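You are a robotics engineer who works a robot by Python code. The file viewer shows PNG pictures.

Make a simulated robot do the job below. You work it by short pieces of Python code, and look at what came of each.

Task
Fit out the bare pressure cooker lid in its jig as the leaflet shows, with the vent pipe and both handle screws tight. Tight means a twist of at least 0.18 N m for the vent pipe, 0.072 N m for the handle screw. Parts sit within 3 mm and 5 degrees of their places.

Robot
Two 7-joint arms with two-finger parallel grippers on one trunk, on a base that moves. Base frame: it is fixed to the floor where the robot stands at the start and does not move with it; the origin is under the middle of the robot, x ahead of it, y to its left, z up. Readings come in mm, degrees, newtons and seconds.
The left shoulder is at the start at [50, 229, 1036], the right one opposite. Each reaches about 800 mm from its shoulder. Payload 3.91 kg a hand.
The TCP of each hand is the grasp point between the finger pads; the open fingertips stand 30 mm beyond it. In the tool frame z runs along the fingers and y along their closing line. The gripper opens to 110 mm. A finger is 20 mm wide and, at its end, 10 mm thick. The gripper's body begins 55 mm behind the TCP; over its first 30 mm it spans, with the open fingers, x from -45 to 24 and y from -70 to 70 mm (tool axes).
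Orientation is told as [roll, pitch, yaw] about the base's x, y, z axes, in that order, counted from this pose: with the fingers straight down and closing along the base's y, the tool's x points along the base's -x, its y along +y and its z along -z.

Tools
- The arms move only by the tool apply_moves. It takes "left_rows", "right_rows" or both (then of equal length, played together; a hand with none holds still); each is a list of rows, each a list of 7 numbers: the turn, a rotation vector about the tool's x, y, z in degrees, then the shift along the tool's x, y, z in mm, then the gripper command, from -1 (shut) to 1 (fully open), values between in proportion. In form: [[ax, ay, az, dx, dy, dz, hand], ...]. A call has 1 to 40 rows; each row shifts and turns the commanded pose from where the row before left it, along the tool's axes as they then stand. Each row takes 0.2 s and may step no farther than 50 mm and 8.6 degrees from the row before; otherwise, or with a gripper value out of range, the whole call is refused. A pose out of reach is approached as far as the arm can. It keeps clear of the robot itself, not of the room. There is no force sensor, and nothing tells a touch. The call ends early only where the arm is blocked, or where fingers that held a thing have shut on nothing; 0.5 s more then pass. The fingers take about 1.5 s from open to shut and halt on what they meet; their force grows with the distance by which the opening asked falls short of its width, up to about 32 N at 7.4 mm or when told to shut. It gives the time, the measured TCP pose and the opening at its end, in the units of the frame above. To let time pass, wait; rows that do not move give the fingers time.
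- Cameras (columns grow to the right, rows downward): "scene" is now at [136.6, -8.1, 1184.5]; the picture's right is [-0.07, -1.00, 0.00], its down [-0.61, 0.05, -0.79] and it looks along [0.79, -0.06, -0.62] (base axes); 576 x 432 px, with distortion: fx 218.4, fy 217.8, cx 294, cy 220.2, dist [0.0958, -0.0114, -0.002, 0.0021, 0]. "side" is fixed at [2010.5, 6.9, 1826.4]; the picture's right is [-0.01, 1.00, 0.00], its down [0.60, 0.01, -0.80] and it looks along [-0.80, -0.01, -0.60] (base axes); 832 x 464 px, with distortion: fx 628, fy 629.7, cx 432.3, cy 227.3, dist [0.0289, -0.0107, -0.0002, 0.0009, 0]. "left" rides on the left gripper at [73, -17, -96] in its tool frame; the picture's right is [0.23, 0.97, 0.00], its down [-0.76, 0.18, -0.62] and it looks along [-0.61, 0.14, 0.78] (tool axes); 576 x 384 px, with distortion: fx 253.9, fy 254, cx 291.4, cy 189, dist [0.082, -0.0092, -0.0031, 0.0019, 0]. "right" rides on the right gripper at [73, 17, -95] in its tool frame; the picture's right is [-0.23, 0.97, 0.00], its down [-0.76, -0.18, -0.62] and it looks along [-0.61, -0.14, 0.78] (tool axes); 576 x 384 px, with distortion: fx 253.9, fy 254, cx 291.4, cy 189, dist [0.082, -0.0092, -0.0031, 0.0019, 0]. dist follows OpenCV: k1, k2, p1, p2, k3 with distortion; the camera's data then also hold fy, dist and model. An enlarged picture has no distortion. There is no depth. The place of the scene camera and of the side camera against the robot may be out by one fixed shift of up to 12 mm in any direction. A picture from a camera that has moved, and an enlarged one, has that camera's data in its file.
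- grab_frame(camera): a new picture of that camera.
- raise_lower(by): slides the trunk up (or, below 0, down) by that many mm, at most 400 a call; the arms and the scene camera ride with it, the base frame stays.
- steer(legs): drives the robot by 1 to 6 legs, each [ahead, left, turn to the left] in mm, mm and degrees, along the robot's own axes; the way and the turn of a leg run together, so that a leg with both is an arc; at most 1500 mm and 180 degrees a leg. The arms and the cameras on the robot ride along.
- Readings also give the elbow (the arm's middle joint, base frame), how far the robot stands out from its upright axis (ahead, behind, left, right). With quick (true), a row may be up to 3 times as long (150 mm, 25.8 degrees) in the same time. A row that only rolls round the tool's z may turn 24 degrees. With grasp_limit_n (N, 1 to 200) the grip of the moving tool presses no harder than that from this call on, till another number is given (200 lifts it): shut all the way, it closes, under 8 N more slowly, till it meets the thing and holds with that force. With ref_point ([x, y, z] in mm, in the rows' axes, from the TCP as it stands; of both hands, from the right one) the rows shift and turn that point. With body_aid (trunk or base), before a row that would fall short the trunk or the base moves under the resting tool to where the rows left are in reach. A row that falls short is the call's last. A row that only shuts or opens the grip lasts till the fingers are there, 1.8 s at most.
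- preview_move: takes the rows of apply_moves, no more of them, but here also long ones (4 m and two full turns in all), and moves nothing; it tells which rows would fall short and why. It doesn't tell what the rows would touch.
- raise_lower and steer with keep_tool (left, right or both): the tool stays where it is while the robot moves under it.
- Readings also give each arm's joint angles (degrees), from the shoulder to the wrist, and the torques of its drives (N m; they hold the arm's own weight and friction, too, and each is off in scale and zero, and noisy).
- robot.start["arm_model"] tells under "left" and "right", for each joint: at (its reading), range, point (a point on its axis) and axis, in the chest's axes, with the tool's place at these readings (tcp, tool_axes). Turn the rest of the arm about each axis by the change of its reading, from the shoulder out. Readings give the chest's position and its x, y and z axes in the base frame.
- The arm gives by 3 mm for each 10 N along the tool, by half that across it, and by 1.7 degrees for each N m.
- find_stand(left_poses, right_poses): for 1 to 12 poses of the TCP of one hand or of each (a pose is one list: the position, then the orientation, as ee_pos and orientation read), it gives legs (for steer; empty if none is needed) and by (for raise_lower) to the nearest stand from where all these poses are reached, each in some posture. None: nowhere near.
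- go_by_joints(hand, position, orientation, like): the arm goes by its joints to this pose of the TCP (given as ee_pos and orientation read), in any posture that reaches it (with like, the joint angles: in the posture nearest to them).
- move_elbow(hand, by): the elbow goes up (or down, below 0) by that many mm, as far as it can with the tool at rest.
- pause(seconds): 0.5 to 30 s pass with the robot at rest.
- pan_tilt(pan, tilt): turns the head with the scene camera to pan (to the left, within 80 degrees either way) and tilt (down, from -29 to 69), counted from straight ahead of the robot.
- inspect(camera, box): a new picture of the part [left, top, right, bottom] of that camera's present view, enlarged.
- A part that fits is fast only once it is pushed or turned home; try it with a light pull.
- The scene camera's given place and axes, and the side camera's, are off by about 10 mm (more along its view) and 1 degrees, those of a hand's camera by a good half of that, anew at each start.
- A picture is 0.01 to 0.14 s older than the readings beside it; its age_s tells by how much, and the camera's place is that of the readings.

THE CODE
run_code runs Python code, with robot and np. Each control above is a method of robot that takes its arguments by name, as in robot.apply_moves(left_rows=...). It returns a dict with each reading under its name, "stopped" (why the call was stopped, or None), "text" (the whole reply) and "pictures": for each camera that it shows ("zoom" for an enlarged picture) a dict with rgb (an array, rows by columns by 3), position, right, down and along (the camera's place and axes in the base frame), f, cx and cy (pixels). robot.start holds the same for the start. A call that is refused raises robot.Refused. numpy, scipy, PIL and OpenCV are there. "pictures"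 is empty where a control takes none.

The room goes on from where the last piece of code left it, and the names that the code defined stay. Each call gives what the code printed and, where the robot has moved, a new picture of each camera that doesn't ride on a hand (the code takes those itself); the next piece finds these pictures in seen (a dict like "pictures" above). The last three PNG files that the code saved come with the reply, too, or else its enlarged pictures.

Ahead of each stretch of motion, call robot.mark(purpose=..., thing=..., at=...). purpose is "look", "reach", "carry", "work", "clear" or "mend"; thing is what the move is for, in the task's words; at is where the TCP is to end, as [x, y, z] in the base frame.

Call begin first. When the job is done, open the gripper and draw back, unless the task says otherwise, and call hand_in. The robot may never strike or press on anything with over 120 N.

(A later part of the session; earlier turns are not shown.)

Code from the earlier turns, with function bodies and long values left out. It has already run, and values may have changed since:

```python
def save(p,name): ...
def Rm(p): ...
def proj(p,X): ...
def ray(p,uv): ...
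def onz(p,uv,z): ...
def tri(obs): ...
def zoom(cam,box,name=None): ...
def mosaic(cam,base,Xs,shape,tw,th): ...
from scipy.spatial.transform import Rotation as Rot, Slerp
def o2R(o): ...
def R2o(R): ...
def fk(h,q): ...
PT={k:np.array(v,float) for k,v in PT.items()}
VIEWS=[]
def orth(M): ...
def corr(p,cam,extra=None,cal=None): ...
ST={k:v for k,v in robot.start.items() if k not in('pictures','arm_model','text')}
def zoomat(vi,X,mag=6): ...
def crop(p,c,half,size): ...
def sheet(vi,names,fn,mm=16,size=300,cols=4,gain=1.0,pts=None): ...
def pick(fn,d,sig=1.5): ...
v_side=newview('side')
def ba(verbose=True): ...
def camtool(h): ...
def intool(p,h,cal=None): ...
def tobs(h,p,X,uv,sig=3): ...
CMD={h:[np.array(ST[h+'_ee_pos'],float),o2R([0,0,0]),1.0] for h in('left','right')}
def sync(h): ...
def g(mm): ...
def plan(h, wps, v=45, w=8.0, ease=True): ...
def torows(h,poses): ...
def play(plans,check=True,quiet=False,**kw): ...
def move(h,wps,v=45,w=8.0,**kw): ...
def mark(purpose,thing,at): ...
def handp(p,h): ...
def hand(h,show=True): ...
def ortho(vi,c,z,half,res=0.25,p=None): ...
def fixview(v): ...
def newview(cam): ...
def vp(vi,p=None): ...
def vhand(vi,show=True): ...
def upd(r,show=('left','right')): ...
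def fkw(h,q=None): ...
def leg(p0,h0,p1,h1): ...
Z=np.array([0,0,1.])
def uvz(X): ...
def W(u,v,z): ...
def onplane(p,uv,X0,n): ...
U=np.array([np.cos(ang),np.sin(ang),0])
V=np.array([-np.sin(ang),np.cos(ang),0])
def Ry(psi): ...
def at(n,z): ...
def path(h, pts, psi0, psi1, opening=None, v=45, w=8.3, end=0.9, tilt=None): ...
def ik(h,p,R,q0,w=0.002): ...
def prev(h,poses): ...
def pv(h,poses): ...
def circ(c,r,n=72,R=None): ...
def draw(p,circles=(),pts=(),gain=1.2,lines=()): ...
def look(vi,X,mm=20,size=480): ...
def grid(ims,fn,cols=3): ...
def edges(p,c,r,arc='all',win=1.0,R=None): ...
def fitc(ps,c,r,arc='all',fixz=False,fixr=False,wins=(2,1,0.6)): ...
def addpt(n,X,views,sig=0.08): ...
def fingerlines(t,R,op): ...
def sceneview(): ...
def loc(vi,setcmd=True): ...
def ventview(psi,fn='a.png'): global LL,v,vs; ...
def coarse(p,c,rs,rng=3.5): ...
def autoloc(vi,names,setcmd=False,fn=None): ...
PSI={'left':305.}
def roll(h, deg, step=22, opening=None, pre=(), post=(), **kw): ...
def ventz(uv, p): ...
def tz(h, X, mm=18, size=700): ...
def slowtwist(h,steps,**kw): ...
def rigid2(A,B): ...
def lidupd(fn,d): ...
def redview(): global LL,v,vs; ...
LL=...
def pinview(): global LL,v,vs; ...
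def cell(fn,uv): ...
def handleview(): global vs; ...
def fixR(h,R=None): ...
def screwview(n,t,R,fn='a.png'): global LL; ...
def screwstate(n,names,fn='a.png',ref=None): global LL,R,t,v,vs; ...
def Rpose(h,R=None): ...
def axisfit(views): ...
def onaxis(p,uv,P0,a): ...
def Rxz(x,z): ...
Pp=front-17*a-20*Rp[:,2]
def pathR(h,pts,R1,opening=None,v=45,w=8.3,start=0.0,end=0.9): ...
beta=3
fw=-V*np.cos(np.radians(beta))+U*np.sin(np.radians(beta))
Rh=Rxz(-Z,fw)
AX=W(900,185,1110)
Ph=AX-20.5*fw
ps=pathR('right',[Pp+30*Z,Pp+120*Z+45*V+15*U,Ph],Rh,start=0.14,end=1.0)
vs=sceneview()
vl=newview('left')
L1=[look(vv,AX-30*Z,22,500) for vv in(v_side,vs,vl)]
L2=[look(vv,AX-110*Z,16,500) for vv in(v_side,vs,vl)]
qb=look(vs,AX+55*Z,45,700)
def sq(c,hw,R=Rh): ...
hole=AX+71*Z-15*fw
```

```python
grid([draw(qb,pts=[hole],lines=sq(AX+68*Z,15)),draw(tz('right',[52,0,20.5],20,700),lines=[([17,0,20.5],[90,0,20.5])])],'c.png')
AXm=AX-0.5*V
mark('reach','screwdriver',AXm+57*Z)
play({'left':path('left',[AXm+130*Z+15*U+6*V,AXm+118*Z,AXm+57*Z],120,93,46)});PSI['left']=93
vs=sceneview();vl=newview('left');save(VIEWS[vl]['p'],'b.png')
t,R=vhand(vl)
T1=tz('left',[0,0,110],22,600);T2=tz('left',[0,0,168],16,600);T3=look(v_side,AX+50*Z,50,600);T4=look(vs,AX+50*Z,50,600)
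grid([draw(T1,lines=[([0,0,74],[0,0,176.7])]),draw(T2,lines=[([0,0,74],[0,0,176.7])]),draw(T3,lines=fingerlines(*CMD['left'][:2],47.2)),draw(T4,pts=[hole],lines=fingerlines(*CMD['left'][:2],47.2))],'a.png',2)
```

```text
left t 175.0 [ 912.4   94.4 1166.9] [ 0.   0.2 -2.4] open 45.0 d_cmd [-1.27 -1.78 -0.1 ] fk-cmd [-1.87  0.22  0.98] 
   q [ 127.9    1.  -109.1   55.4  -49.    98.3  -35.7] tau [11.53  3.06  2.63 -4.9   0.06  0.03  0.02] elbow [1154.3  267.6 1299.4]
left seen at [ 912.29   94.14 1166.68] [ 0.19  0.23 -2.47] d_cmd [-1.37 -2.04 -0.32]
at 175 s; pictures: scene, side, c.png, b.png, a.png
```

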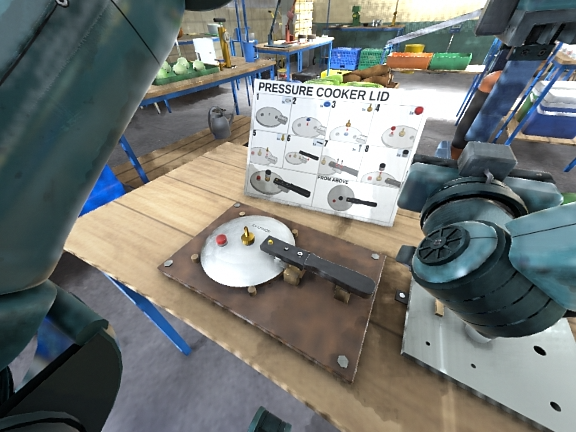

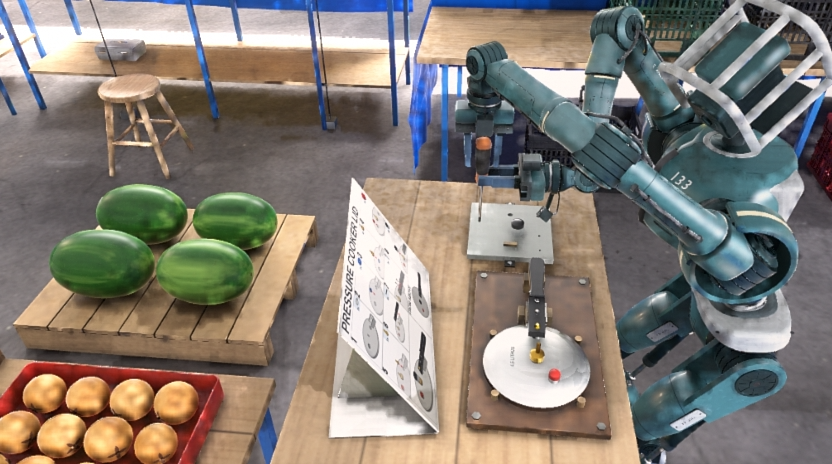

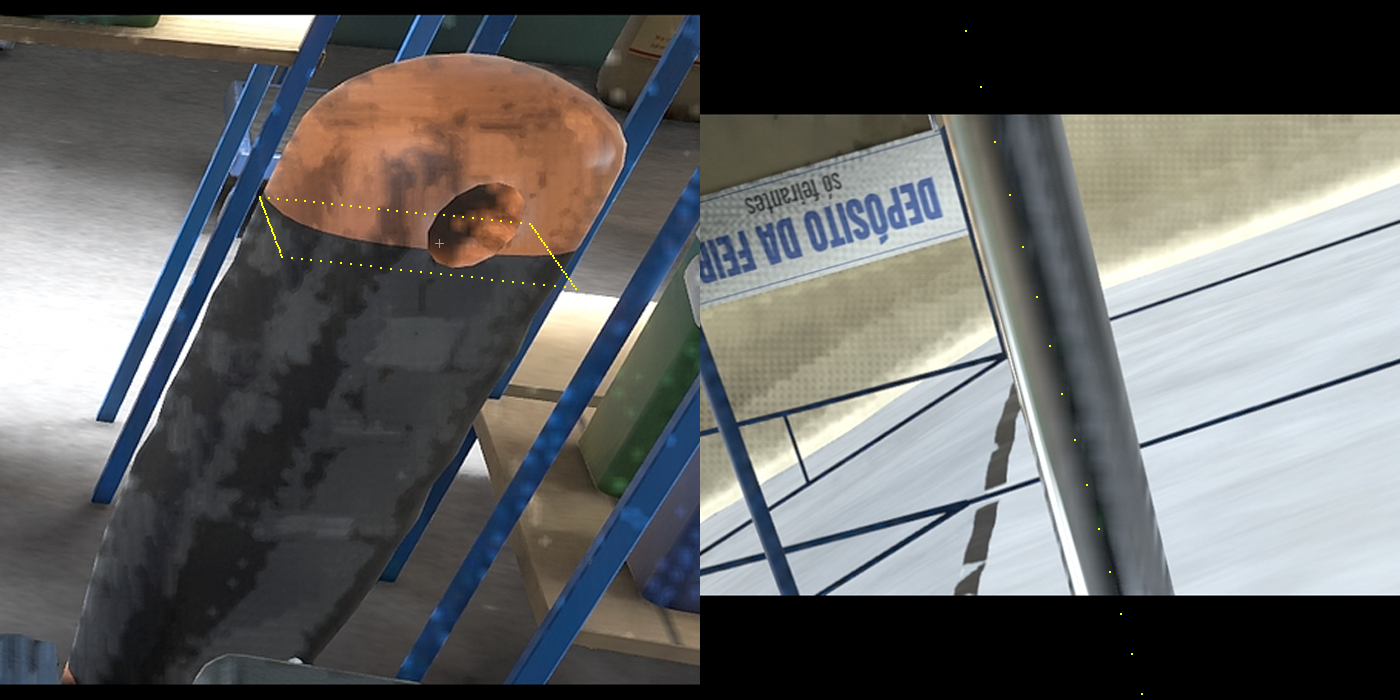

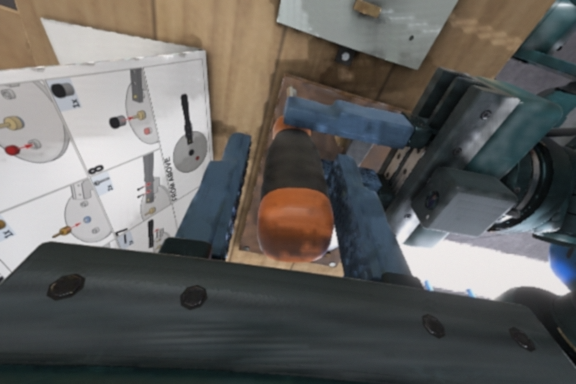

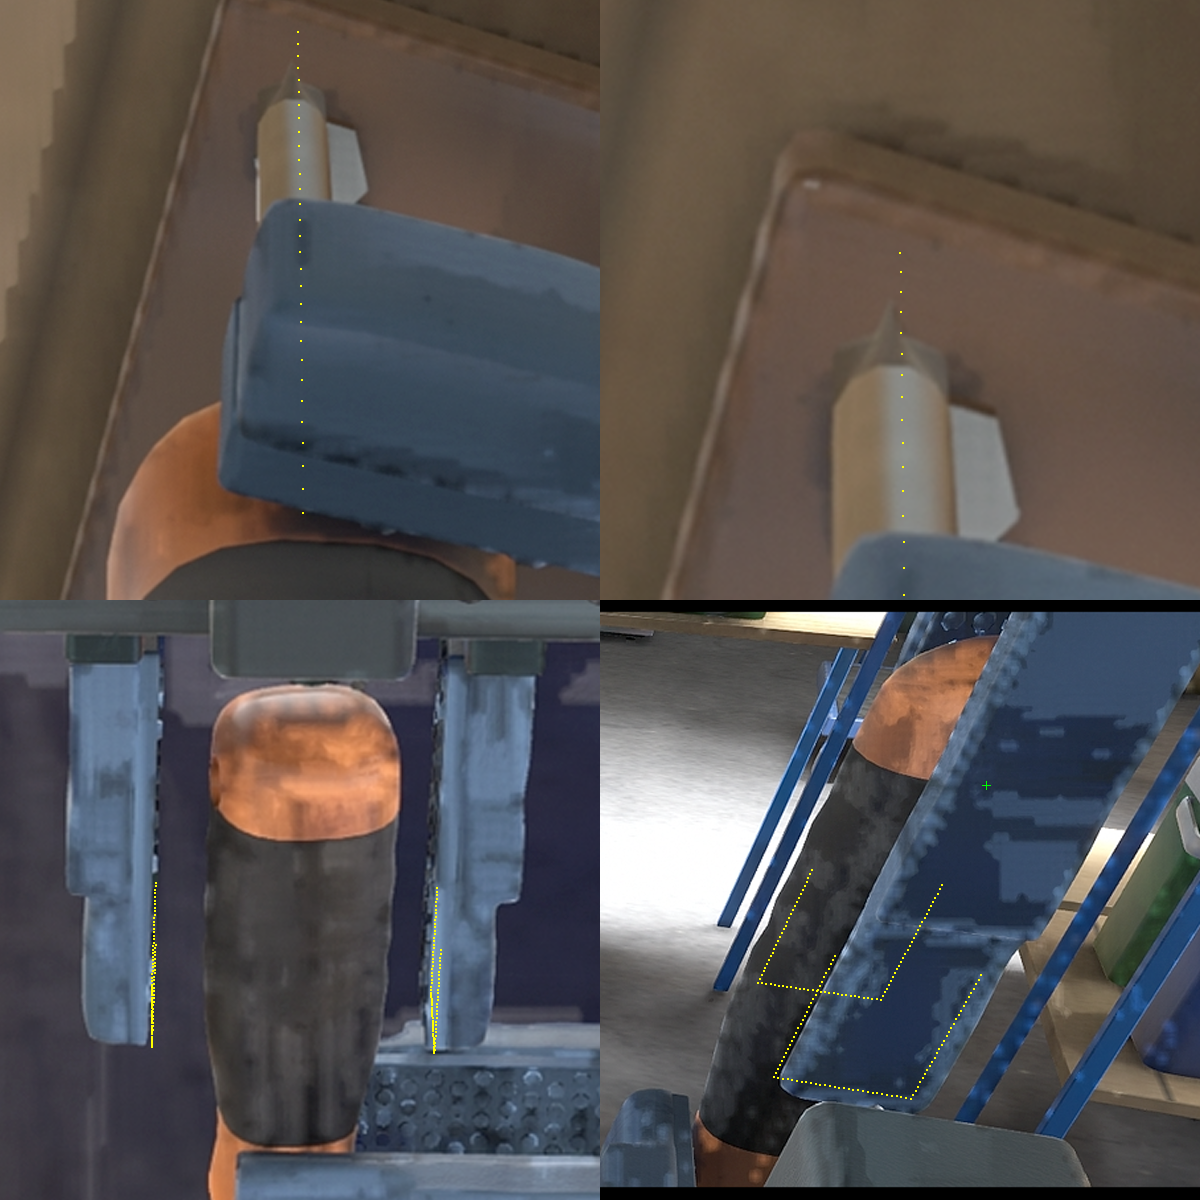

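```python
A_=np.array([-1.5,1.4,-10]);B_=np.array([-4.1,-0.55,170]);d=(B_-A_)/np.linalg.norm(B_-A_)
p,R_,_=CMD['left'];Rn=R_@Rot.from_rotvec(np.cross([0,0,1],d)).as_matrix();pn=p+R_@(A_+d*10)
mark('reach','screwdriver',pn)
move('left',[(pn,Rn,None),(None,None,0)],grasp_limit_n=200)
HAND={h:(CMD[h][0].copy(),CMD[h][1].copy()) for h in CMD};HANDQ={h:fkw(h) for h in CMD}
i1=draw(tz('left',[0,0,168],12,500),[([0,0,160.5],3)],lines=[([0,0,74],[0,0,176.7])])
if 27<ST['left_opening']<33:
    back=Ph-45*fw-150*U
    mark('clear','screwdriver',back)
    move('right',[(None,None,44)],quiet=True)
    ps=pathR('right',[Ph-38*fw,back],Rh);print(pv('right',ps))
    i2=draw(tz('left',[0,0,168],12,500),[([0,0,160.5],3)],lines=[([0,0,74],[0,0,176.7])])
    grid([i1,i2],'a.png')
    for bk in[Ph-45*fw-80*U,Ph-45*fw-120*U+20*Z,Ph-20*fw-150*U]:
        print(pv('right',pathR('right',[Ph-38*fw,Ph-42*fw-50*U,bk],Rh))[:150])
```

```text
left t 175.9 [ 913.7   94.4 1167.8] [-0.7 -0.8 -2.4] open 29.0 d_cmd [-1.67 -3.    0.8 ] fk-cmd [-1.79 -0.19  1.47] 
   q [ 128.5    1.2 -109.4   56.5  -49.6   98.   -35.2] tau [11.77  3.3   2.73 -4.89  0.01  0.    0.01] elbow [1151.6  269.6 1304.4]
right hand would fall short: row 6, 7, 8, 9 (row 6: joint 4 at its end (1 is at the shoulder); short by 16.0 mm and 0.0 degrees; the last pose is in reach with the trunk moved by -150.0 mm; with body_aid the robot looks for a place from which the rows are in reach)
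every row is in reach
right hand would fall short: row 6, 7, 8 (row 6: joint 4 at its end (1 is at the shoulder); short by 9.0 mm and 0.0 degrees; the last pose is in reach
right hand would fall short: row 8, 9 (row 8: joint 3, 4, 5 at its end (1 is at the shoulder); short by 15.0 mm and 0.0 degrees; the last pose is in r
at 177 s; pictures: scene, side, a.png
```

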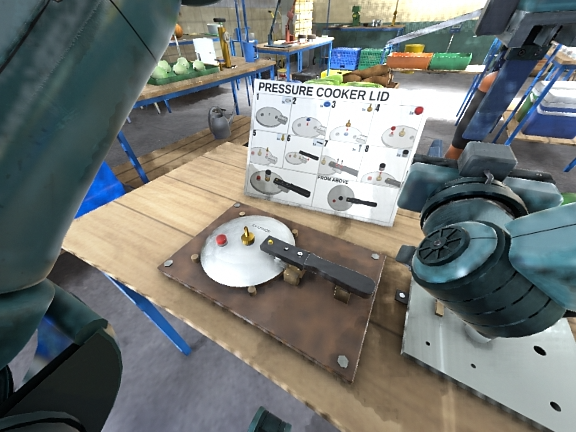

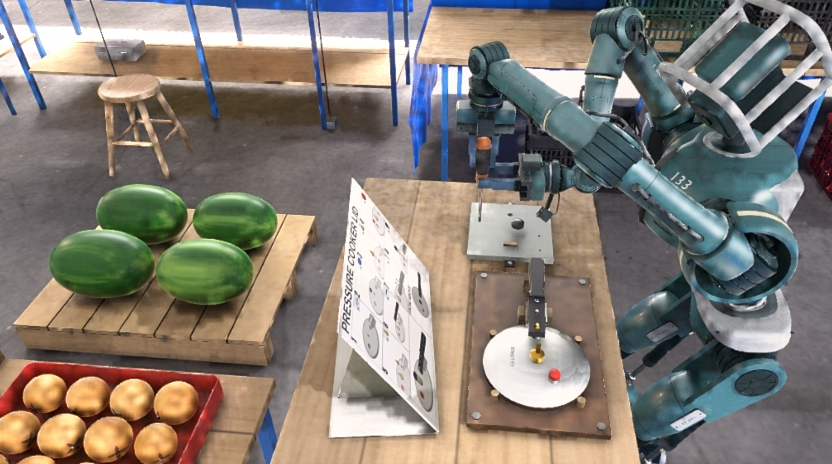

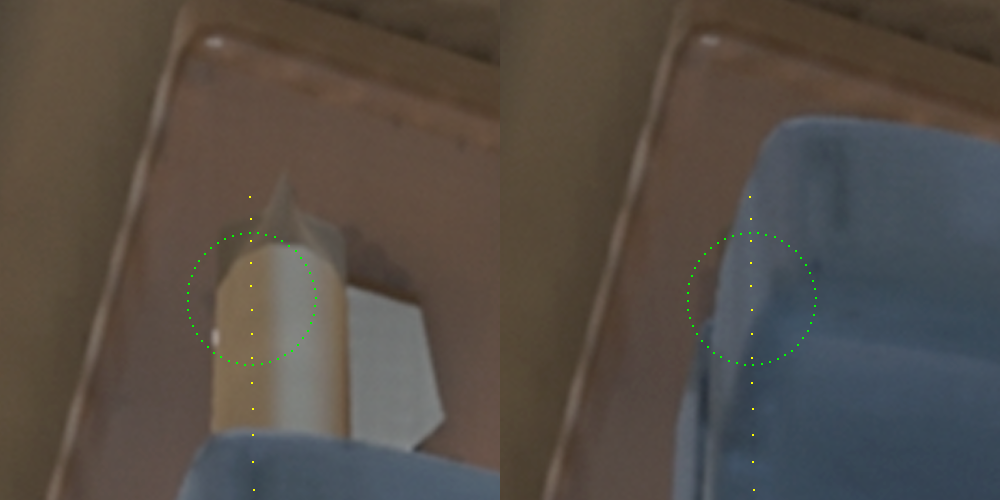

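```python
back=Ph-45*fw-80*U
mark('clear','screwdriver',back)
pr=pathR('right',[Ph-38*fw,Ph-42*fw-50*U,back],Rh)
play({'right':pr})
CMD['left'][0]=CMD['left'][0]+[-1.5,-1.7,0.5]
TIP=np.array([0,1.2,176.7])
tg=PT['S1']+10*Z-Ry(270)@TIP
mark('carry','screwdriver',tg)
ps=path('left',[tg+45*Z-40*U-20*V,tg],93,270,end=0.95)
play({'left':ps});PSI['left']=270
vs=sceneview();vl=newview('left');save(VIEWS[vl]['p'],'b.png')
def tipview(n,fn='a.png',dz=6,mm=14):
    global LL
    LL=[tz('left',[0,0,178],14,640),look(v_side,PT[n]+dz*Z,mm,640),look(vs,PT[n]+dz*Z,mm,640)]
    tp=CMD['left'][0]+CMD['left'][1]@TIP
    ims=[draw(LL[0],[(TIP-[0,0,16.2],3)],gain=1.5)]+[draw(q,[(PT[n],3.55)],pts=[tp],gain=1.5) for q in LL[1:]]
    if fn: grid(ims,fn)
    return ims
tipview('S1')
```

```text
right t 178.3 [ 837.8  170.7 1111.2] [  79.3  -89.8 -171.8] open 44.4 d_cmd [0.76 0.81 1.2 ] fk-cmd [0.9  1.85 1.8 ] 
   q [ 149.7    4.1 -140.1  143.2 -151.3   88.1  -25.8] tau [ 8.12  1.04  0.92 -2.03 -0.35  0.92  0.07] elbow [ 709.4  392.7 1376.1]
left t 183.3 [1126.7  201.7 1117.6] [  0.3  -0.4 174.7] open 29.0 d_cmd [ 1.94  0.69 -0.97] fk-cmd [ 0.89  1.63 -1.52] 
   q [ 146.6   45.3 -121.8  112.5  -51.3   88.1  146. ] tau [ 7.37 -4.76  3.54 -5.01  0.05  0.1  -0.03] elbow [1385.8  361.7 1303.3]
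at 183 s; pictures: scene, side, b.png, a.png
```

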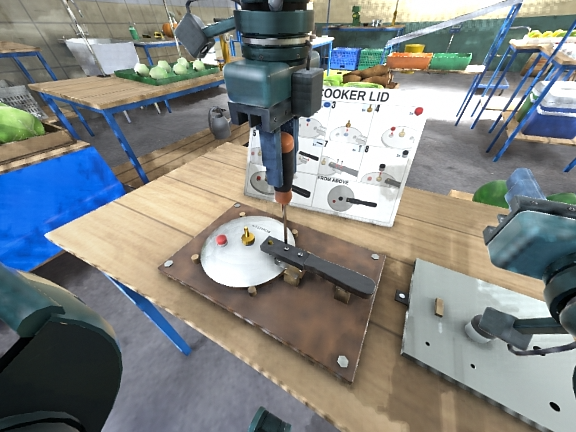

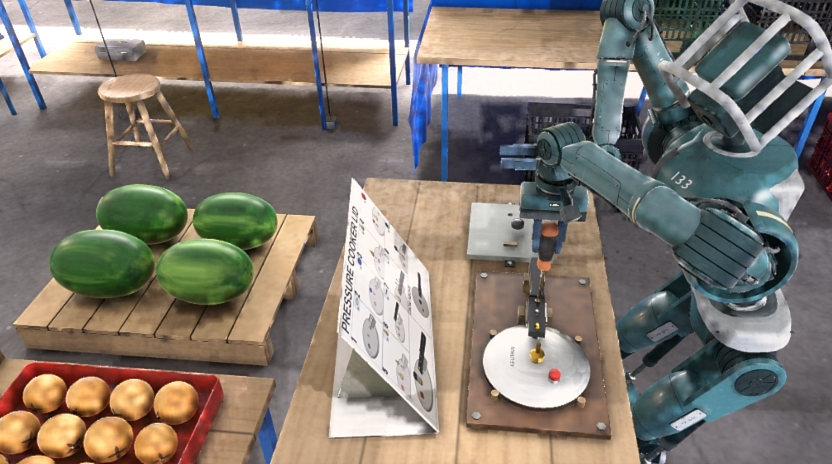

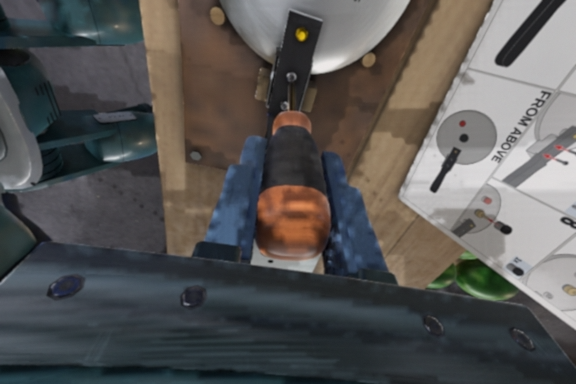

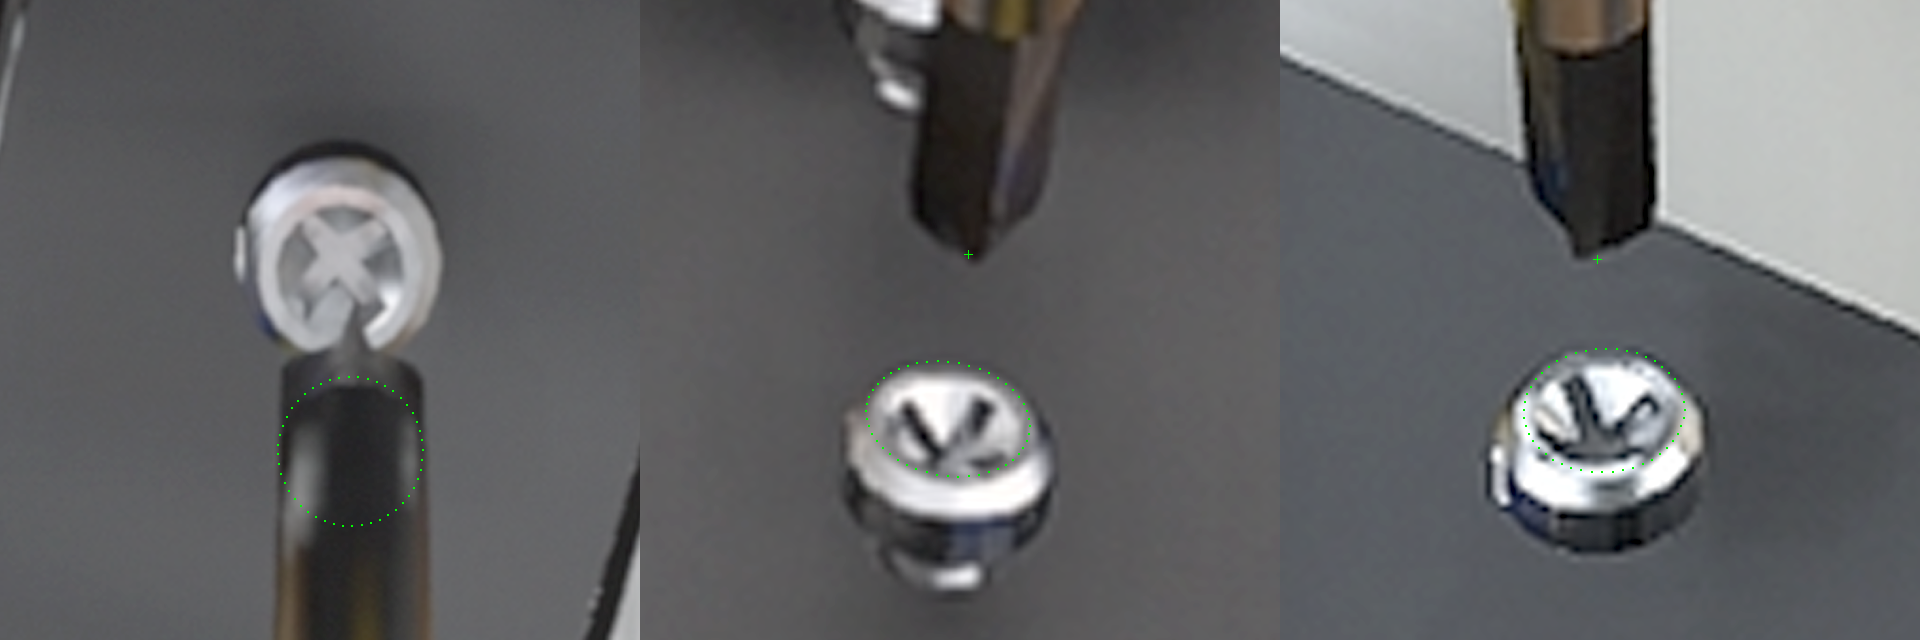

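```python
tipw,e=tri([(LL[1],(334,262)),(LL[2],(307,258))]);print('tip',tipw,e)
s1,e=tri([(LL[1],(311,424)),(LL[2],(322,413))]);print('S1',s1,e,PT['S1'])
t,R=autoloc(vl,['ptop']);print('tip in tool',R.T@(tipw-t))
zs=(R.T@(PT['S1']-t))[2]
def ang2(p,a,b,z):
    A=onz(p,a,z);B=onz(p,b,z);return np.degrees(np.arctan2(*(A-B)[[1,0]]))
print('screw arms in tool',ang2(LL[0],(383,225),(298,303),zs),ang2(LL[0],(305,220),(375,308),zs))
cb_,_=fitc([LL[0]],[-0.3,1.2,160.5],3,'near',fixz=True,fixr=True,wins=(.6,.4))
w=onz(LL[0],(356,303),174);print('wing',w,cb_,np.degrees(np.arctan2(w[1]-cb_[1],w[0]-cb_[0])),ang2(LL[0],(420,368),(283,357),174))
q=tz('left',[0,1.2,170],6,900)
q2=look(vl,PT['S2'],8,900)
grid([draw(q,gain=1.8),draw(q2,[(PT['S2'],2.85)],gain=1.3)],'a.png')
```

```text
tip [1125.11  199.97  941.9 ] [0.03, 0.03]
S1 [1124.72  199.94  931.64] [0.08, 0.08] [1124.64  199.82  931.87]
fit [1161.14  195.37  931.04    3.02] n 74 med 0.019
e [-0.28  0.3   0.19 -0.03 -0.02 -0.01] res [-0.06  0.06]
left seen at [1125.57  201.07 1117.31] [  0.08  -0.29 174.68] d_cmd [ 0.81  0.06 -1.26]
tip in tool [  0.53   0.91 175.41]
screw arms in tool 35.42641237049933 -53.356132510008635
fit [ -0.27   1.36 160.5    3.  ] n 28 med 0.047
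wing [  2.13   1.07 174.  ] [ -0.27   1.36 160.5 ] -6.739125979970443 81.00041206919666
at 183 s; pictures: a.png
```

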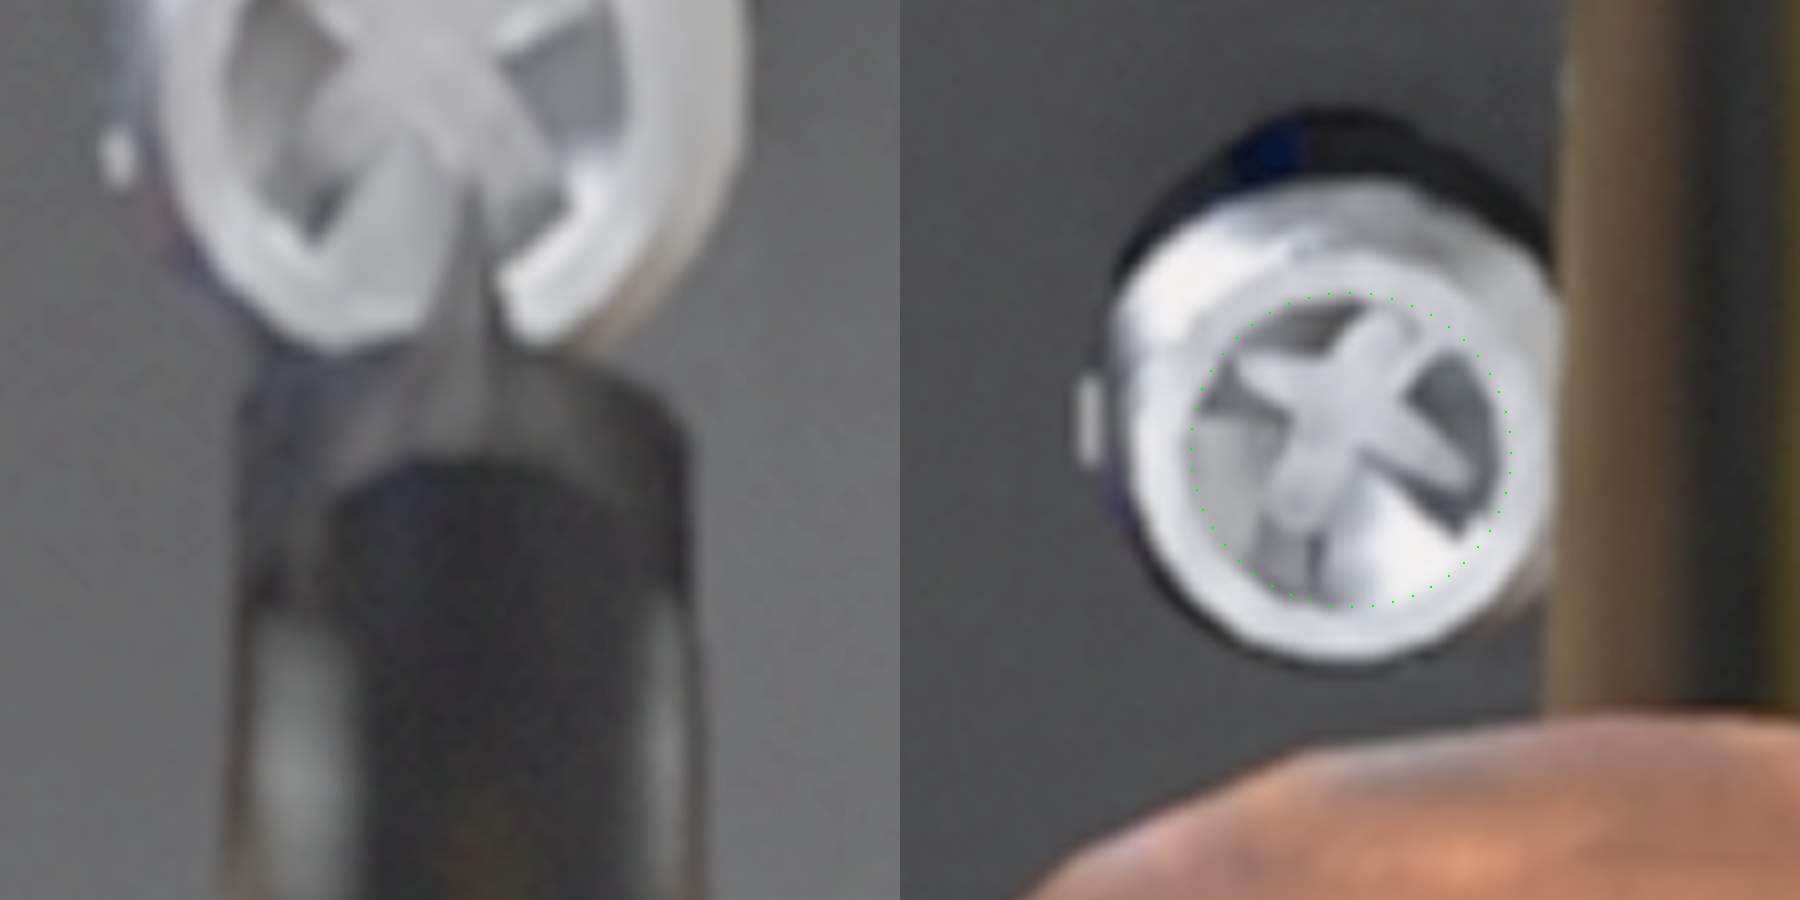

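```python
print('S2 arms (world yaw)',ang2(q2,(1408-900,312),(1285-900,585),PT['S2'][2]),ang2(q2,(1212-900,383),(1480-900,510),PT['S2'][2]))
TIP=np.array([0.3,1.1,175.5])
PT['S1']=np.array([1124.7,199.9,931.7])
def settip(X): CMD['left'][0]=np.array(X)-CMD['left'][1]@TIP
def tipnow(): return CMD['left'][0]+CMD['left'][1]@TIP
def drive(steps,quiet=False,**kw):
    # steps: ('roll',deg[,max per row]) | ('to',tip xyz,mm per row[,deg rolled on the way])
    p,R_=tipnow(),CMD['left'][1].copy();rows=[];tot=0
    for s in steps:
        if s[0]=='roll':
            n=int(np.ceil(abs(s[1])/(s[2] if len(s)>2 else 23.5)))
            for i in range(n): rows.append([0.,0.,s[1]/n,0.,0.,0.,-1.])
            R_=R_@Rot.from_euler('z',s[1],degrees=True).as_matrix();tot+=s[1]
        else:
            d=np.array(s[1])-p;dg=s[3] if len(s)>3 else 0;n=int(max(1,np.ceil(np.linalg.norm(d)/s[2]),np.ceil(abs(dg)/8.55)))
            for i in range(n):
                rows.append([0.,0.,dg/n]+[float(x) for x in R_.T@d/n]+[-1.]);R_=R_@Rot.from_euler('z',dg/n,degrees=True).as_matrix()
            p=p+d;tot+=dg
    r=robot.apply_moves(left_rows=[[float(x) for x in w] for w in rows],ref_point=[float(x) for x in TIP],**kw)
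    CMD['left'][1]=R_;settip(p);PSI['left']-=tot
    upd(r,() if quiet else ('left',));f=fkw('left')
    print('   psi',round(PSI['left'],1),'fk tip',f[0]+f[1]@TIP,'cmd tip',p,'yaw lag',round(R2o(f[1])[2]-R2o(R_)[2],2),'tau7',ST['left_joint torques'][6]);return r
settip(tipw);f=fkw('left');print('fk tip',f[0]+f[1]@TIP,'yaw lag',R2o(f[1])[2]-R2o(CMD['left'][1])[2])
mark('work','handle screw',PT['S1']+172.5*Z)
drive([('to',PT['S1']+1.5*Z,3,42.7),('to',PT['S1']-5.5*Z,2,0.8)])
tipview('S1',dz=3,mm=12)
```

```text
S2 arms (world yaw) -16.454585644677987 72.09313075984132
fk tip [1124.8   201.07  941.56] yaw lag 0.17280323234427897
left t 185.2 [1127.4  199.6 1102.7] [  0.1  -0.2 131. ] open 29.0 d_cmd [ 2.07 -1.25  1.  ] fk-cmd [0.72 1.34 2.09] 
   q [ 139.7   47.8 -115.2  113.8  -55.5   90.4  105.5] tau [ 7.41 -4.5   3.63 -4.05  0.15 -0.03 -0.02] elbow [1389.6  342.6 1279.7]
   psi 226.5 fk tip [1124.86  201.56  928.29] cmd tip [1124.7  199.9  926.2] yaw lag -0.05 tau7 -0.02
at 185 s; pictures: scene, side, a.png
```

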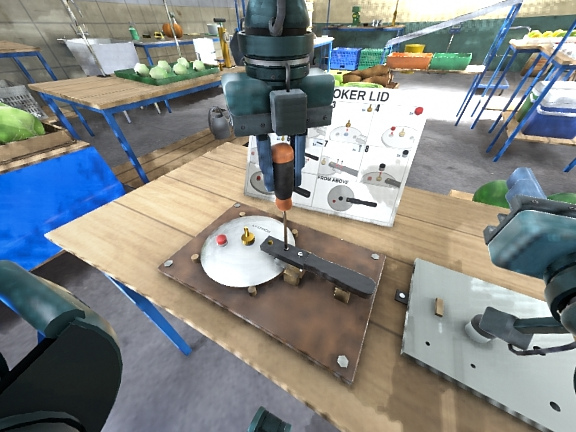

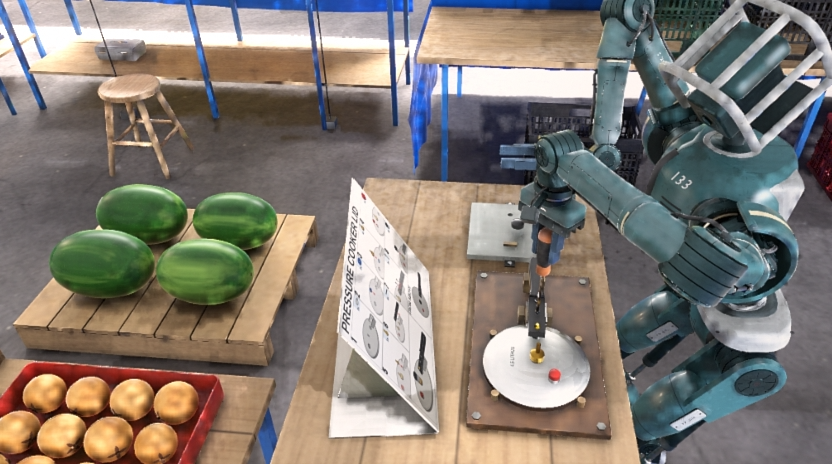

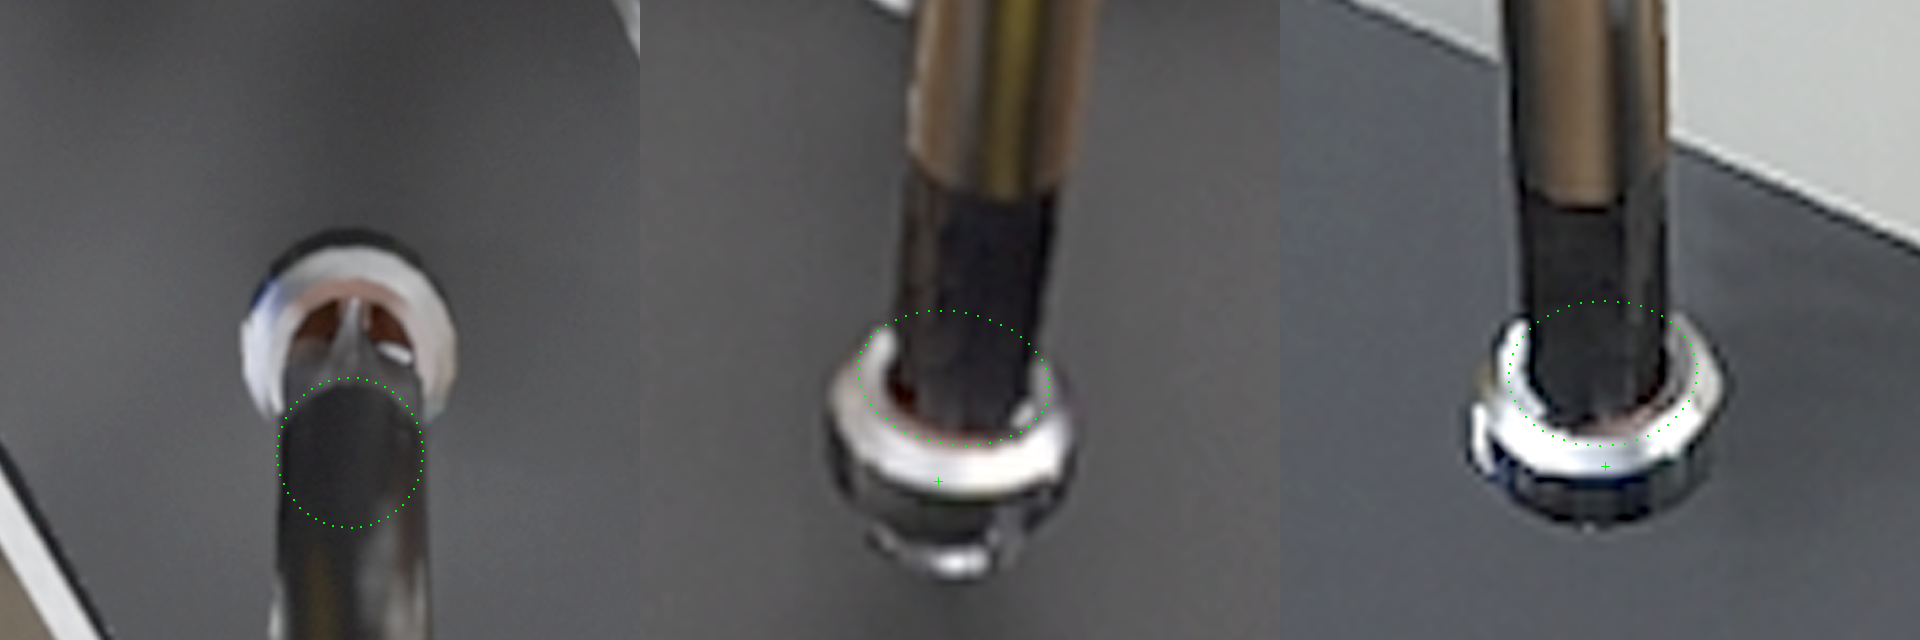

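```python
drive([('to',PT['S1']-6.8*Z,2),('roll',270)])
i1=tipview('S1',None,dz=3,mm=12)
drive([('to',PT['S1']+3*Z,5),('roll',-270)])
vs=sceneview()
grid(i1+tipview('S1',None,dz=3,mm=12),'a.png')
```

```text
left t 188.3 [1123.6  201.  1103.5] [  -0.1   -0.2 -138.8] open 29.0 d_cmd [-0.15  0.47  3.1 ] fk-cmd [0.31 1.44 2.49] 
   q [ 111.5   50.2  -81.   113.9  -66.2  106.8 -154.5] tau [ 8.47 -2.55  3.06 -2.24  0.05  0.    0.03] elbow [1393.9  295.8 1196.3]
   psi -43.5 fk tip [1124.43  201.14  927.39] cmd tip [1124.7  199.9  924.9] yaw lag 0.31 tau7 0.03
left t 191.7 [1125.7  200.6 1110.1] [  0.1  -0.2 131. ] open 29.0 d_cmd [ 0.37 -0.25 -0.1 ] fk-cmd [ 0.9   2.37 -0.13] 
   q [ 140.7   47.7 -115.3  113.4  -54.7   90.8  105.4] tau [ 8.26 -4.43  3.78 -4.11 -0.08 -0.07  0.03] elbow [1389.6  346.6 1285.1]
   psi 226.5 fk tip [1124.53  202.17  934.58] cmd tip [1124.7  199.9  934.7] yaw lag 0.15 tau7 0.03
at 192 s; pictures: scene, side, a.png
```

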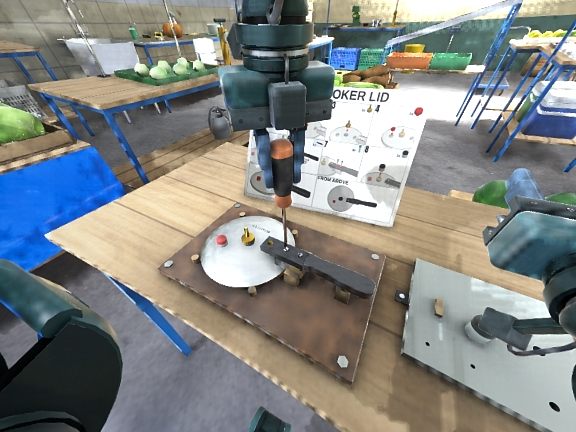

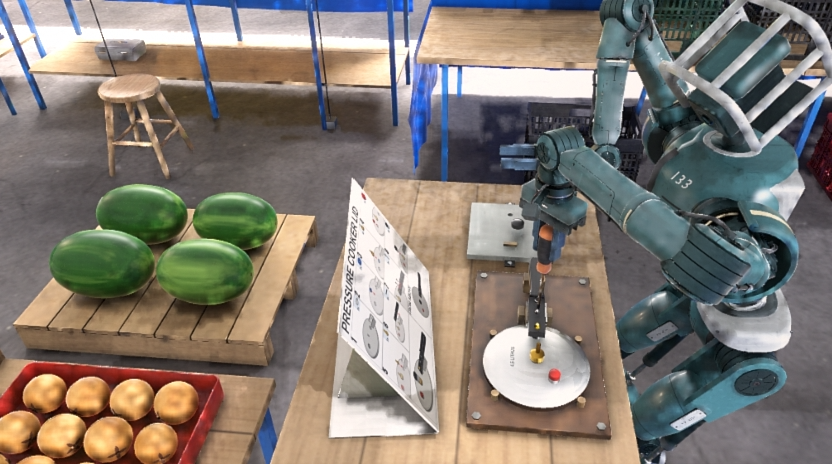

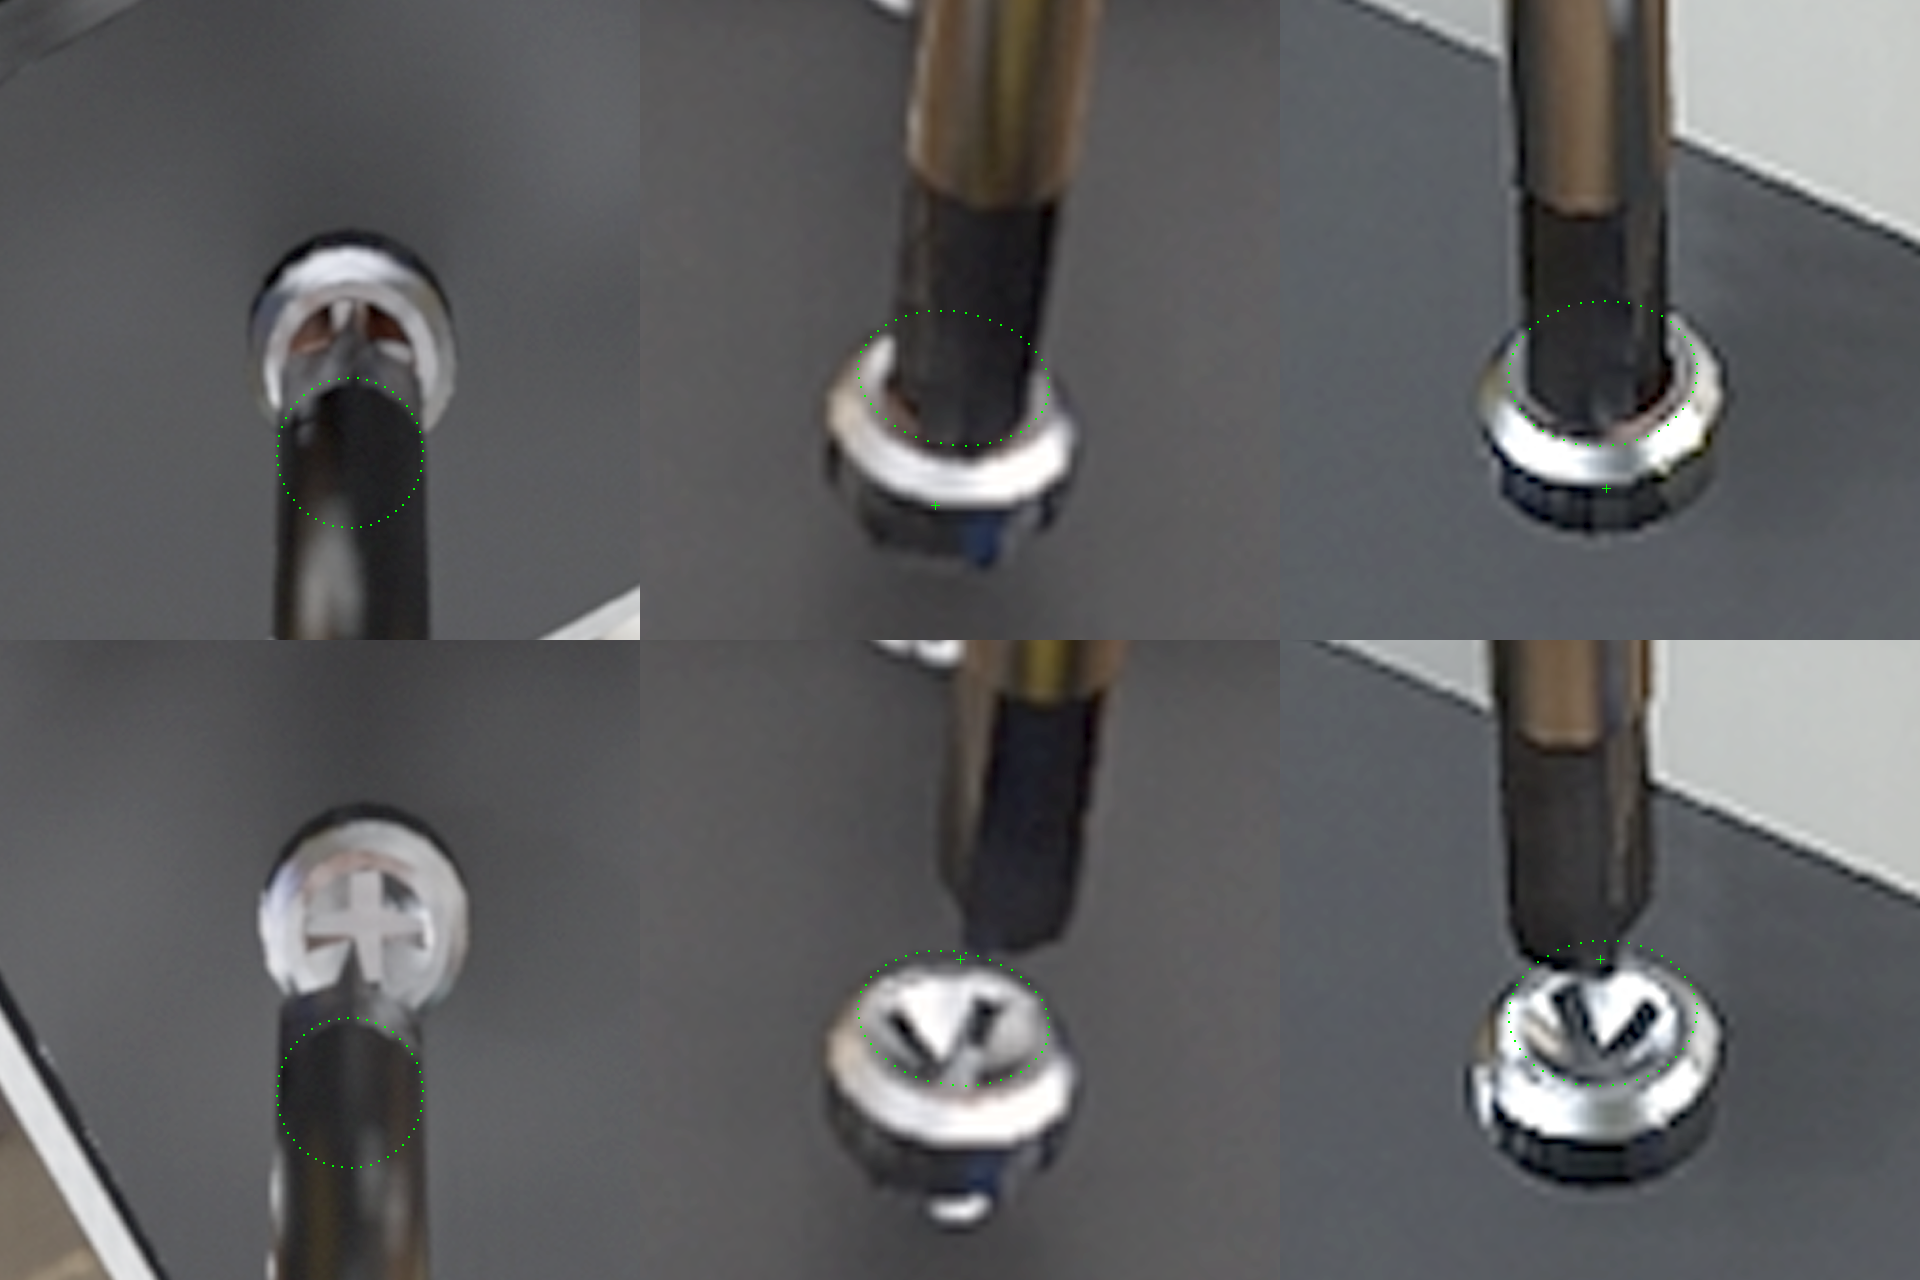

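```python
FKO=np.array([-0.3,1.1,-0.3])
def fktip():
    f=fkw('left');return f[0]+f[1]@TIP-FKO
def recentre():
    e=fktip()-tipnow();settip(tipnow()+np.r_[e[:2],0]);print('   recentre',e)
def engage(n,press=7.0): return [('to',PT[n]+1*Z,3),('to',PT[n]-press*Z,2.8)]
def stroke(n,deg=270):
    global vs
    recentre();drive(engage(n)+[('roll',deg)],quiet=True)
    PT[n][2]-=0.8*deg/360;vs=sceneview()
    return [i.resize((400,400)) for i in tipview(n,None,dz=3,mm=10)]
def rewind(n,deg=270): drive([('to',PT[n]+3.5*Z,5.5),('roll',-deg)],quiet=True)
PT['S1'][2]=931.1;ims=[]
mark('work','handle screw',PT['S1']+171*Z)
ims+=stroke('S1');rewind('S1')
ims+=stroke('S1')
grid(ims,'a.png');print(PT['S1'])
```

```text
recentre [0.13 1.17 0.18]
   psi -43.5 fk tip [1124.88  201.03  926.43] cmd tip [1124.7  199.9  924.1] yaw lag 0.33 tau7 -0.03
   psi 226.5 fk tip [1124.53  200.56  934.94] cmd tip [1124.7  199.9  934. ] yaw lag 0.06 tau7 0.01
   recentre [ 0.13 -0.44  1.24]
   psi -43.5 fk tip [1124.79  200.59  926.52] cmd tip [1124.7  199.9  923.5] yaw lag 0.48 tau7 -0.01
[1124.7  199.9  929.9]
at 202 s; pictures: scene, side, a.png
```

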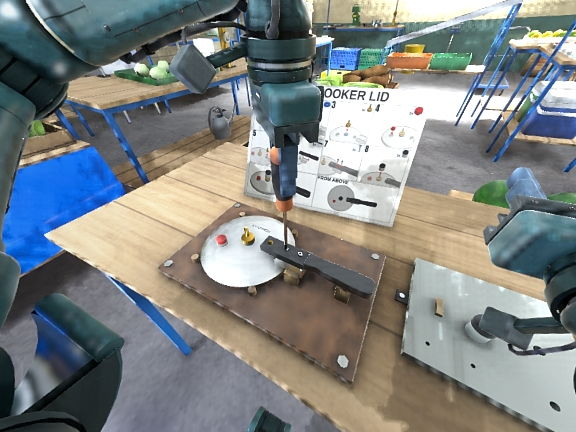

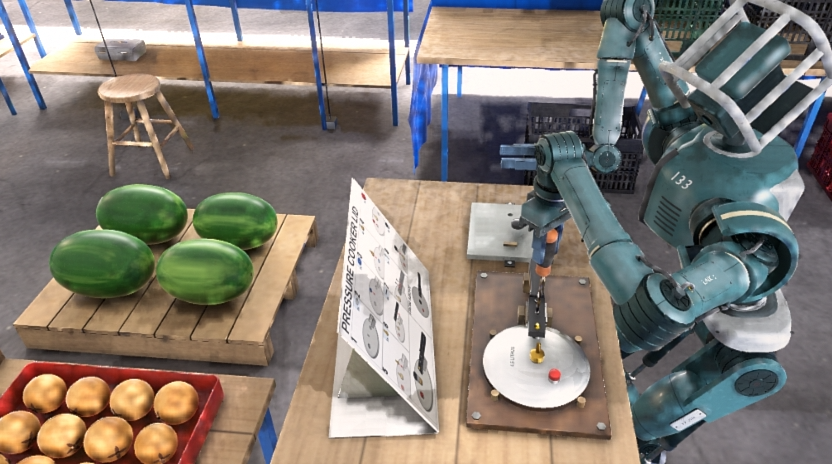

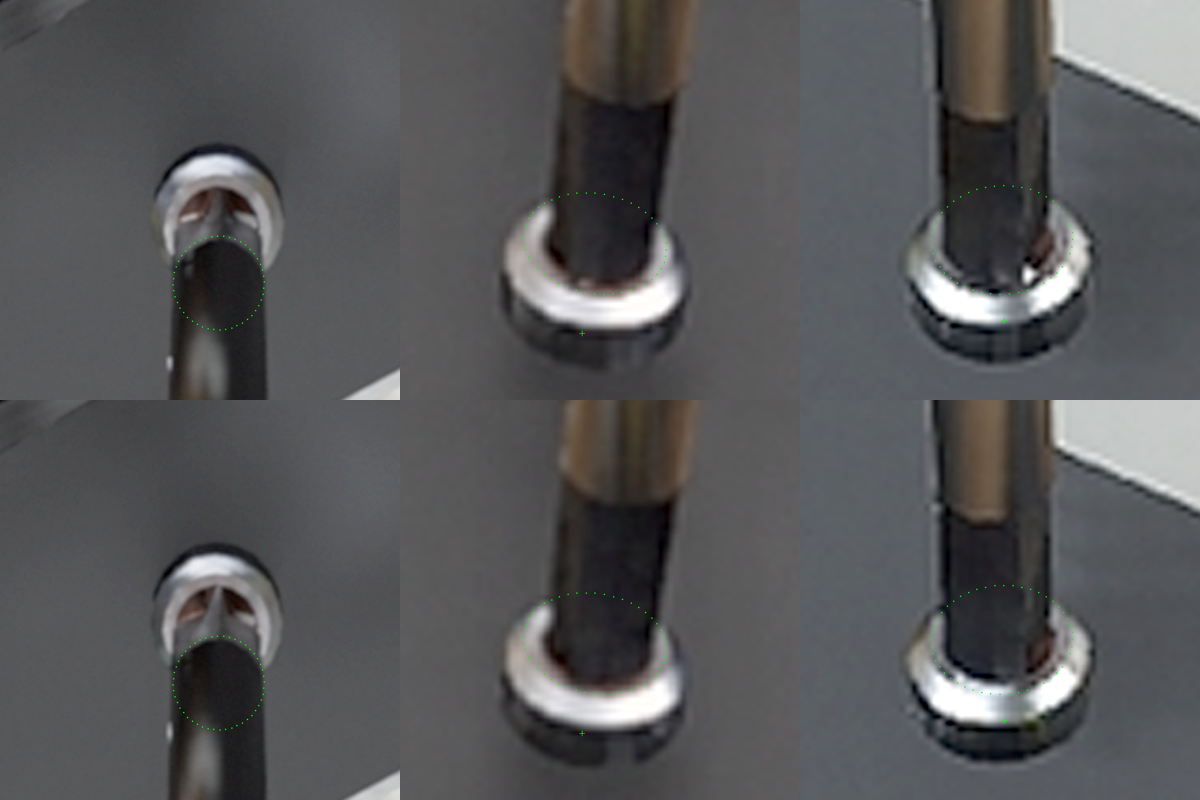

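```python
mark('work','handle screw',PT['S1']+171*Z)
rewind('S1');ims=stroke('S1',235)
if abs(ST['left_joint torques'][6])<0.08:
    drive([('roll',35)],quiet=True);PT['S1'][2]-=0.08
vs=sceneview();tipview('S1',dz=2,mm=9);print(PT['S1'])
```

```text
psi 226.5 fk tip [1124.68  201.29  933.32] cmd tip [1124.7  199.9  933.4] yaw lag 0.21 tau7 0.03
   recentre [0.28 0.29 0.22]
   psi -8.5 fk tip [1124.76  200.68  925.56] cmd tip [1124.7  199.9  922.9] yaw lag 0.19 tau7 0.0
   psi -43.5 fk tip [1124.68  200.74  926.42] cmd tip [1124.7  199.9  922.9] yaw lag 0.12 tau7 -0.02
[1124.7  199.9  929.3]
at 209 s; pictures: scene, side, a.png
```

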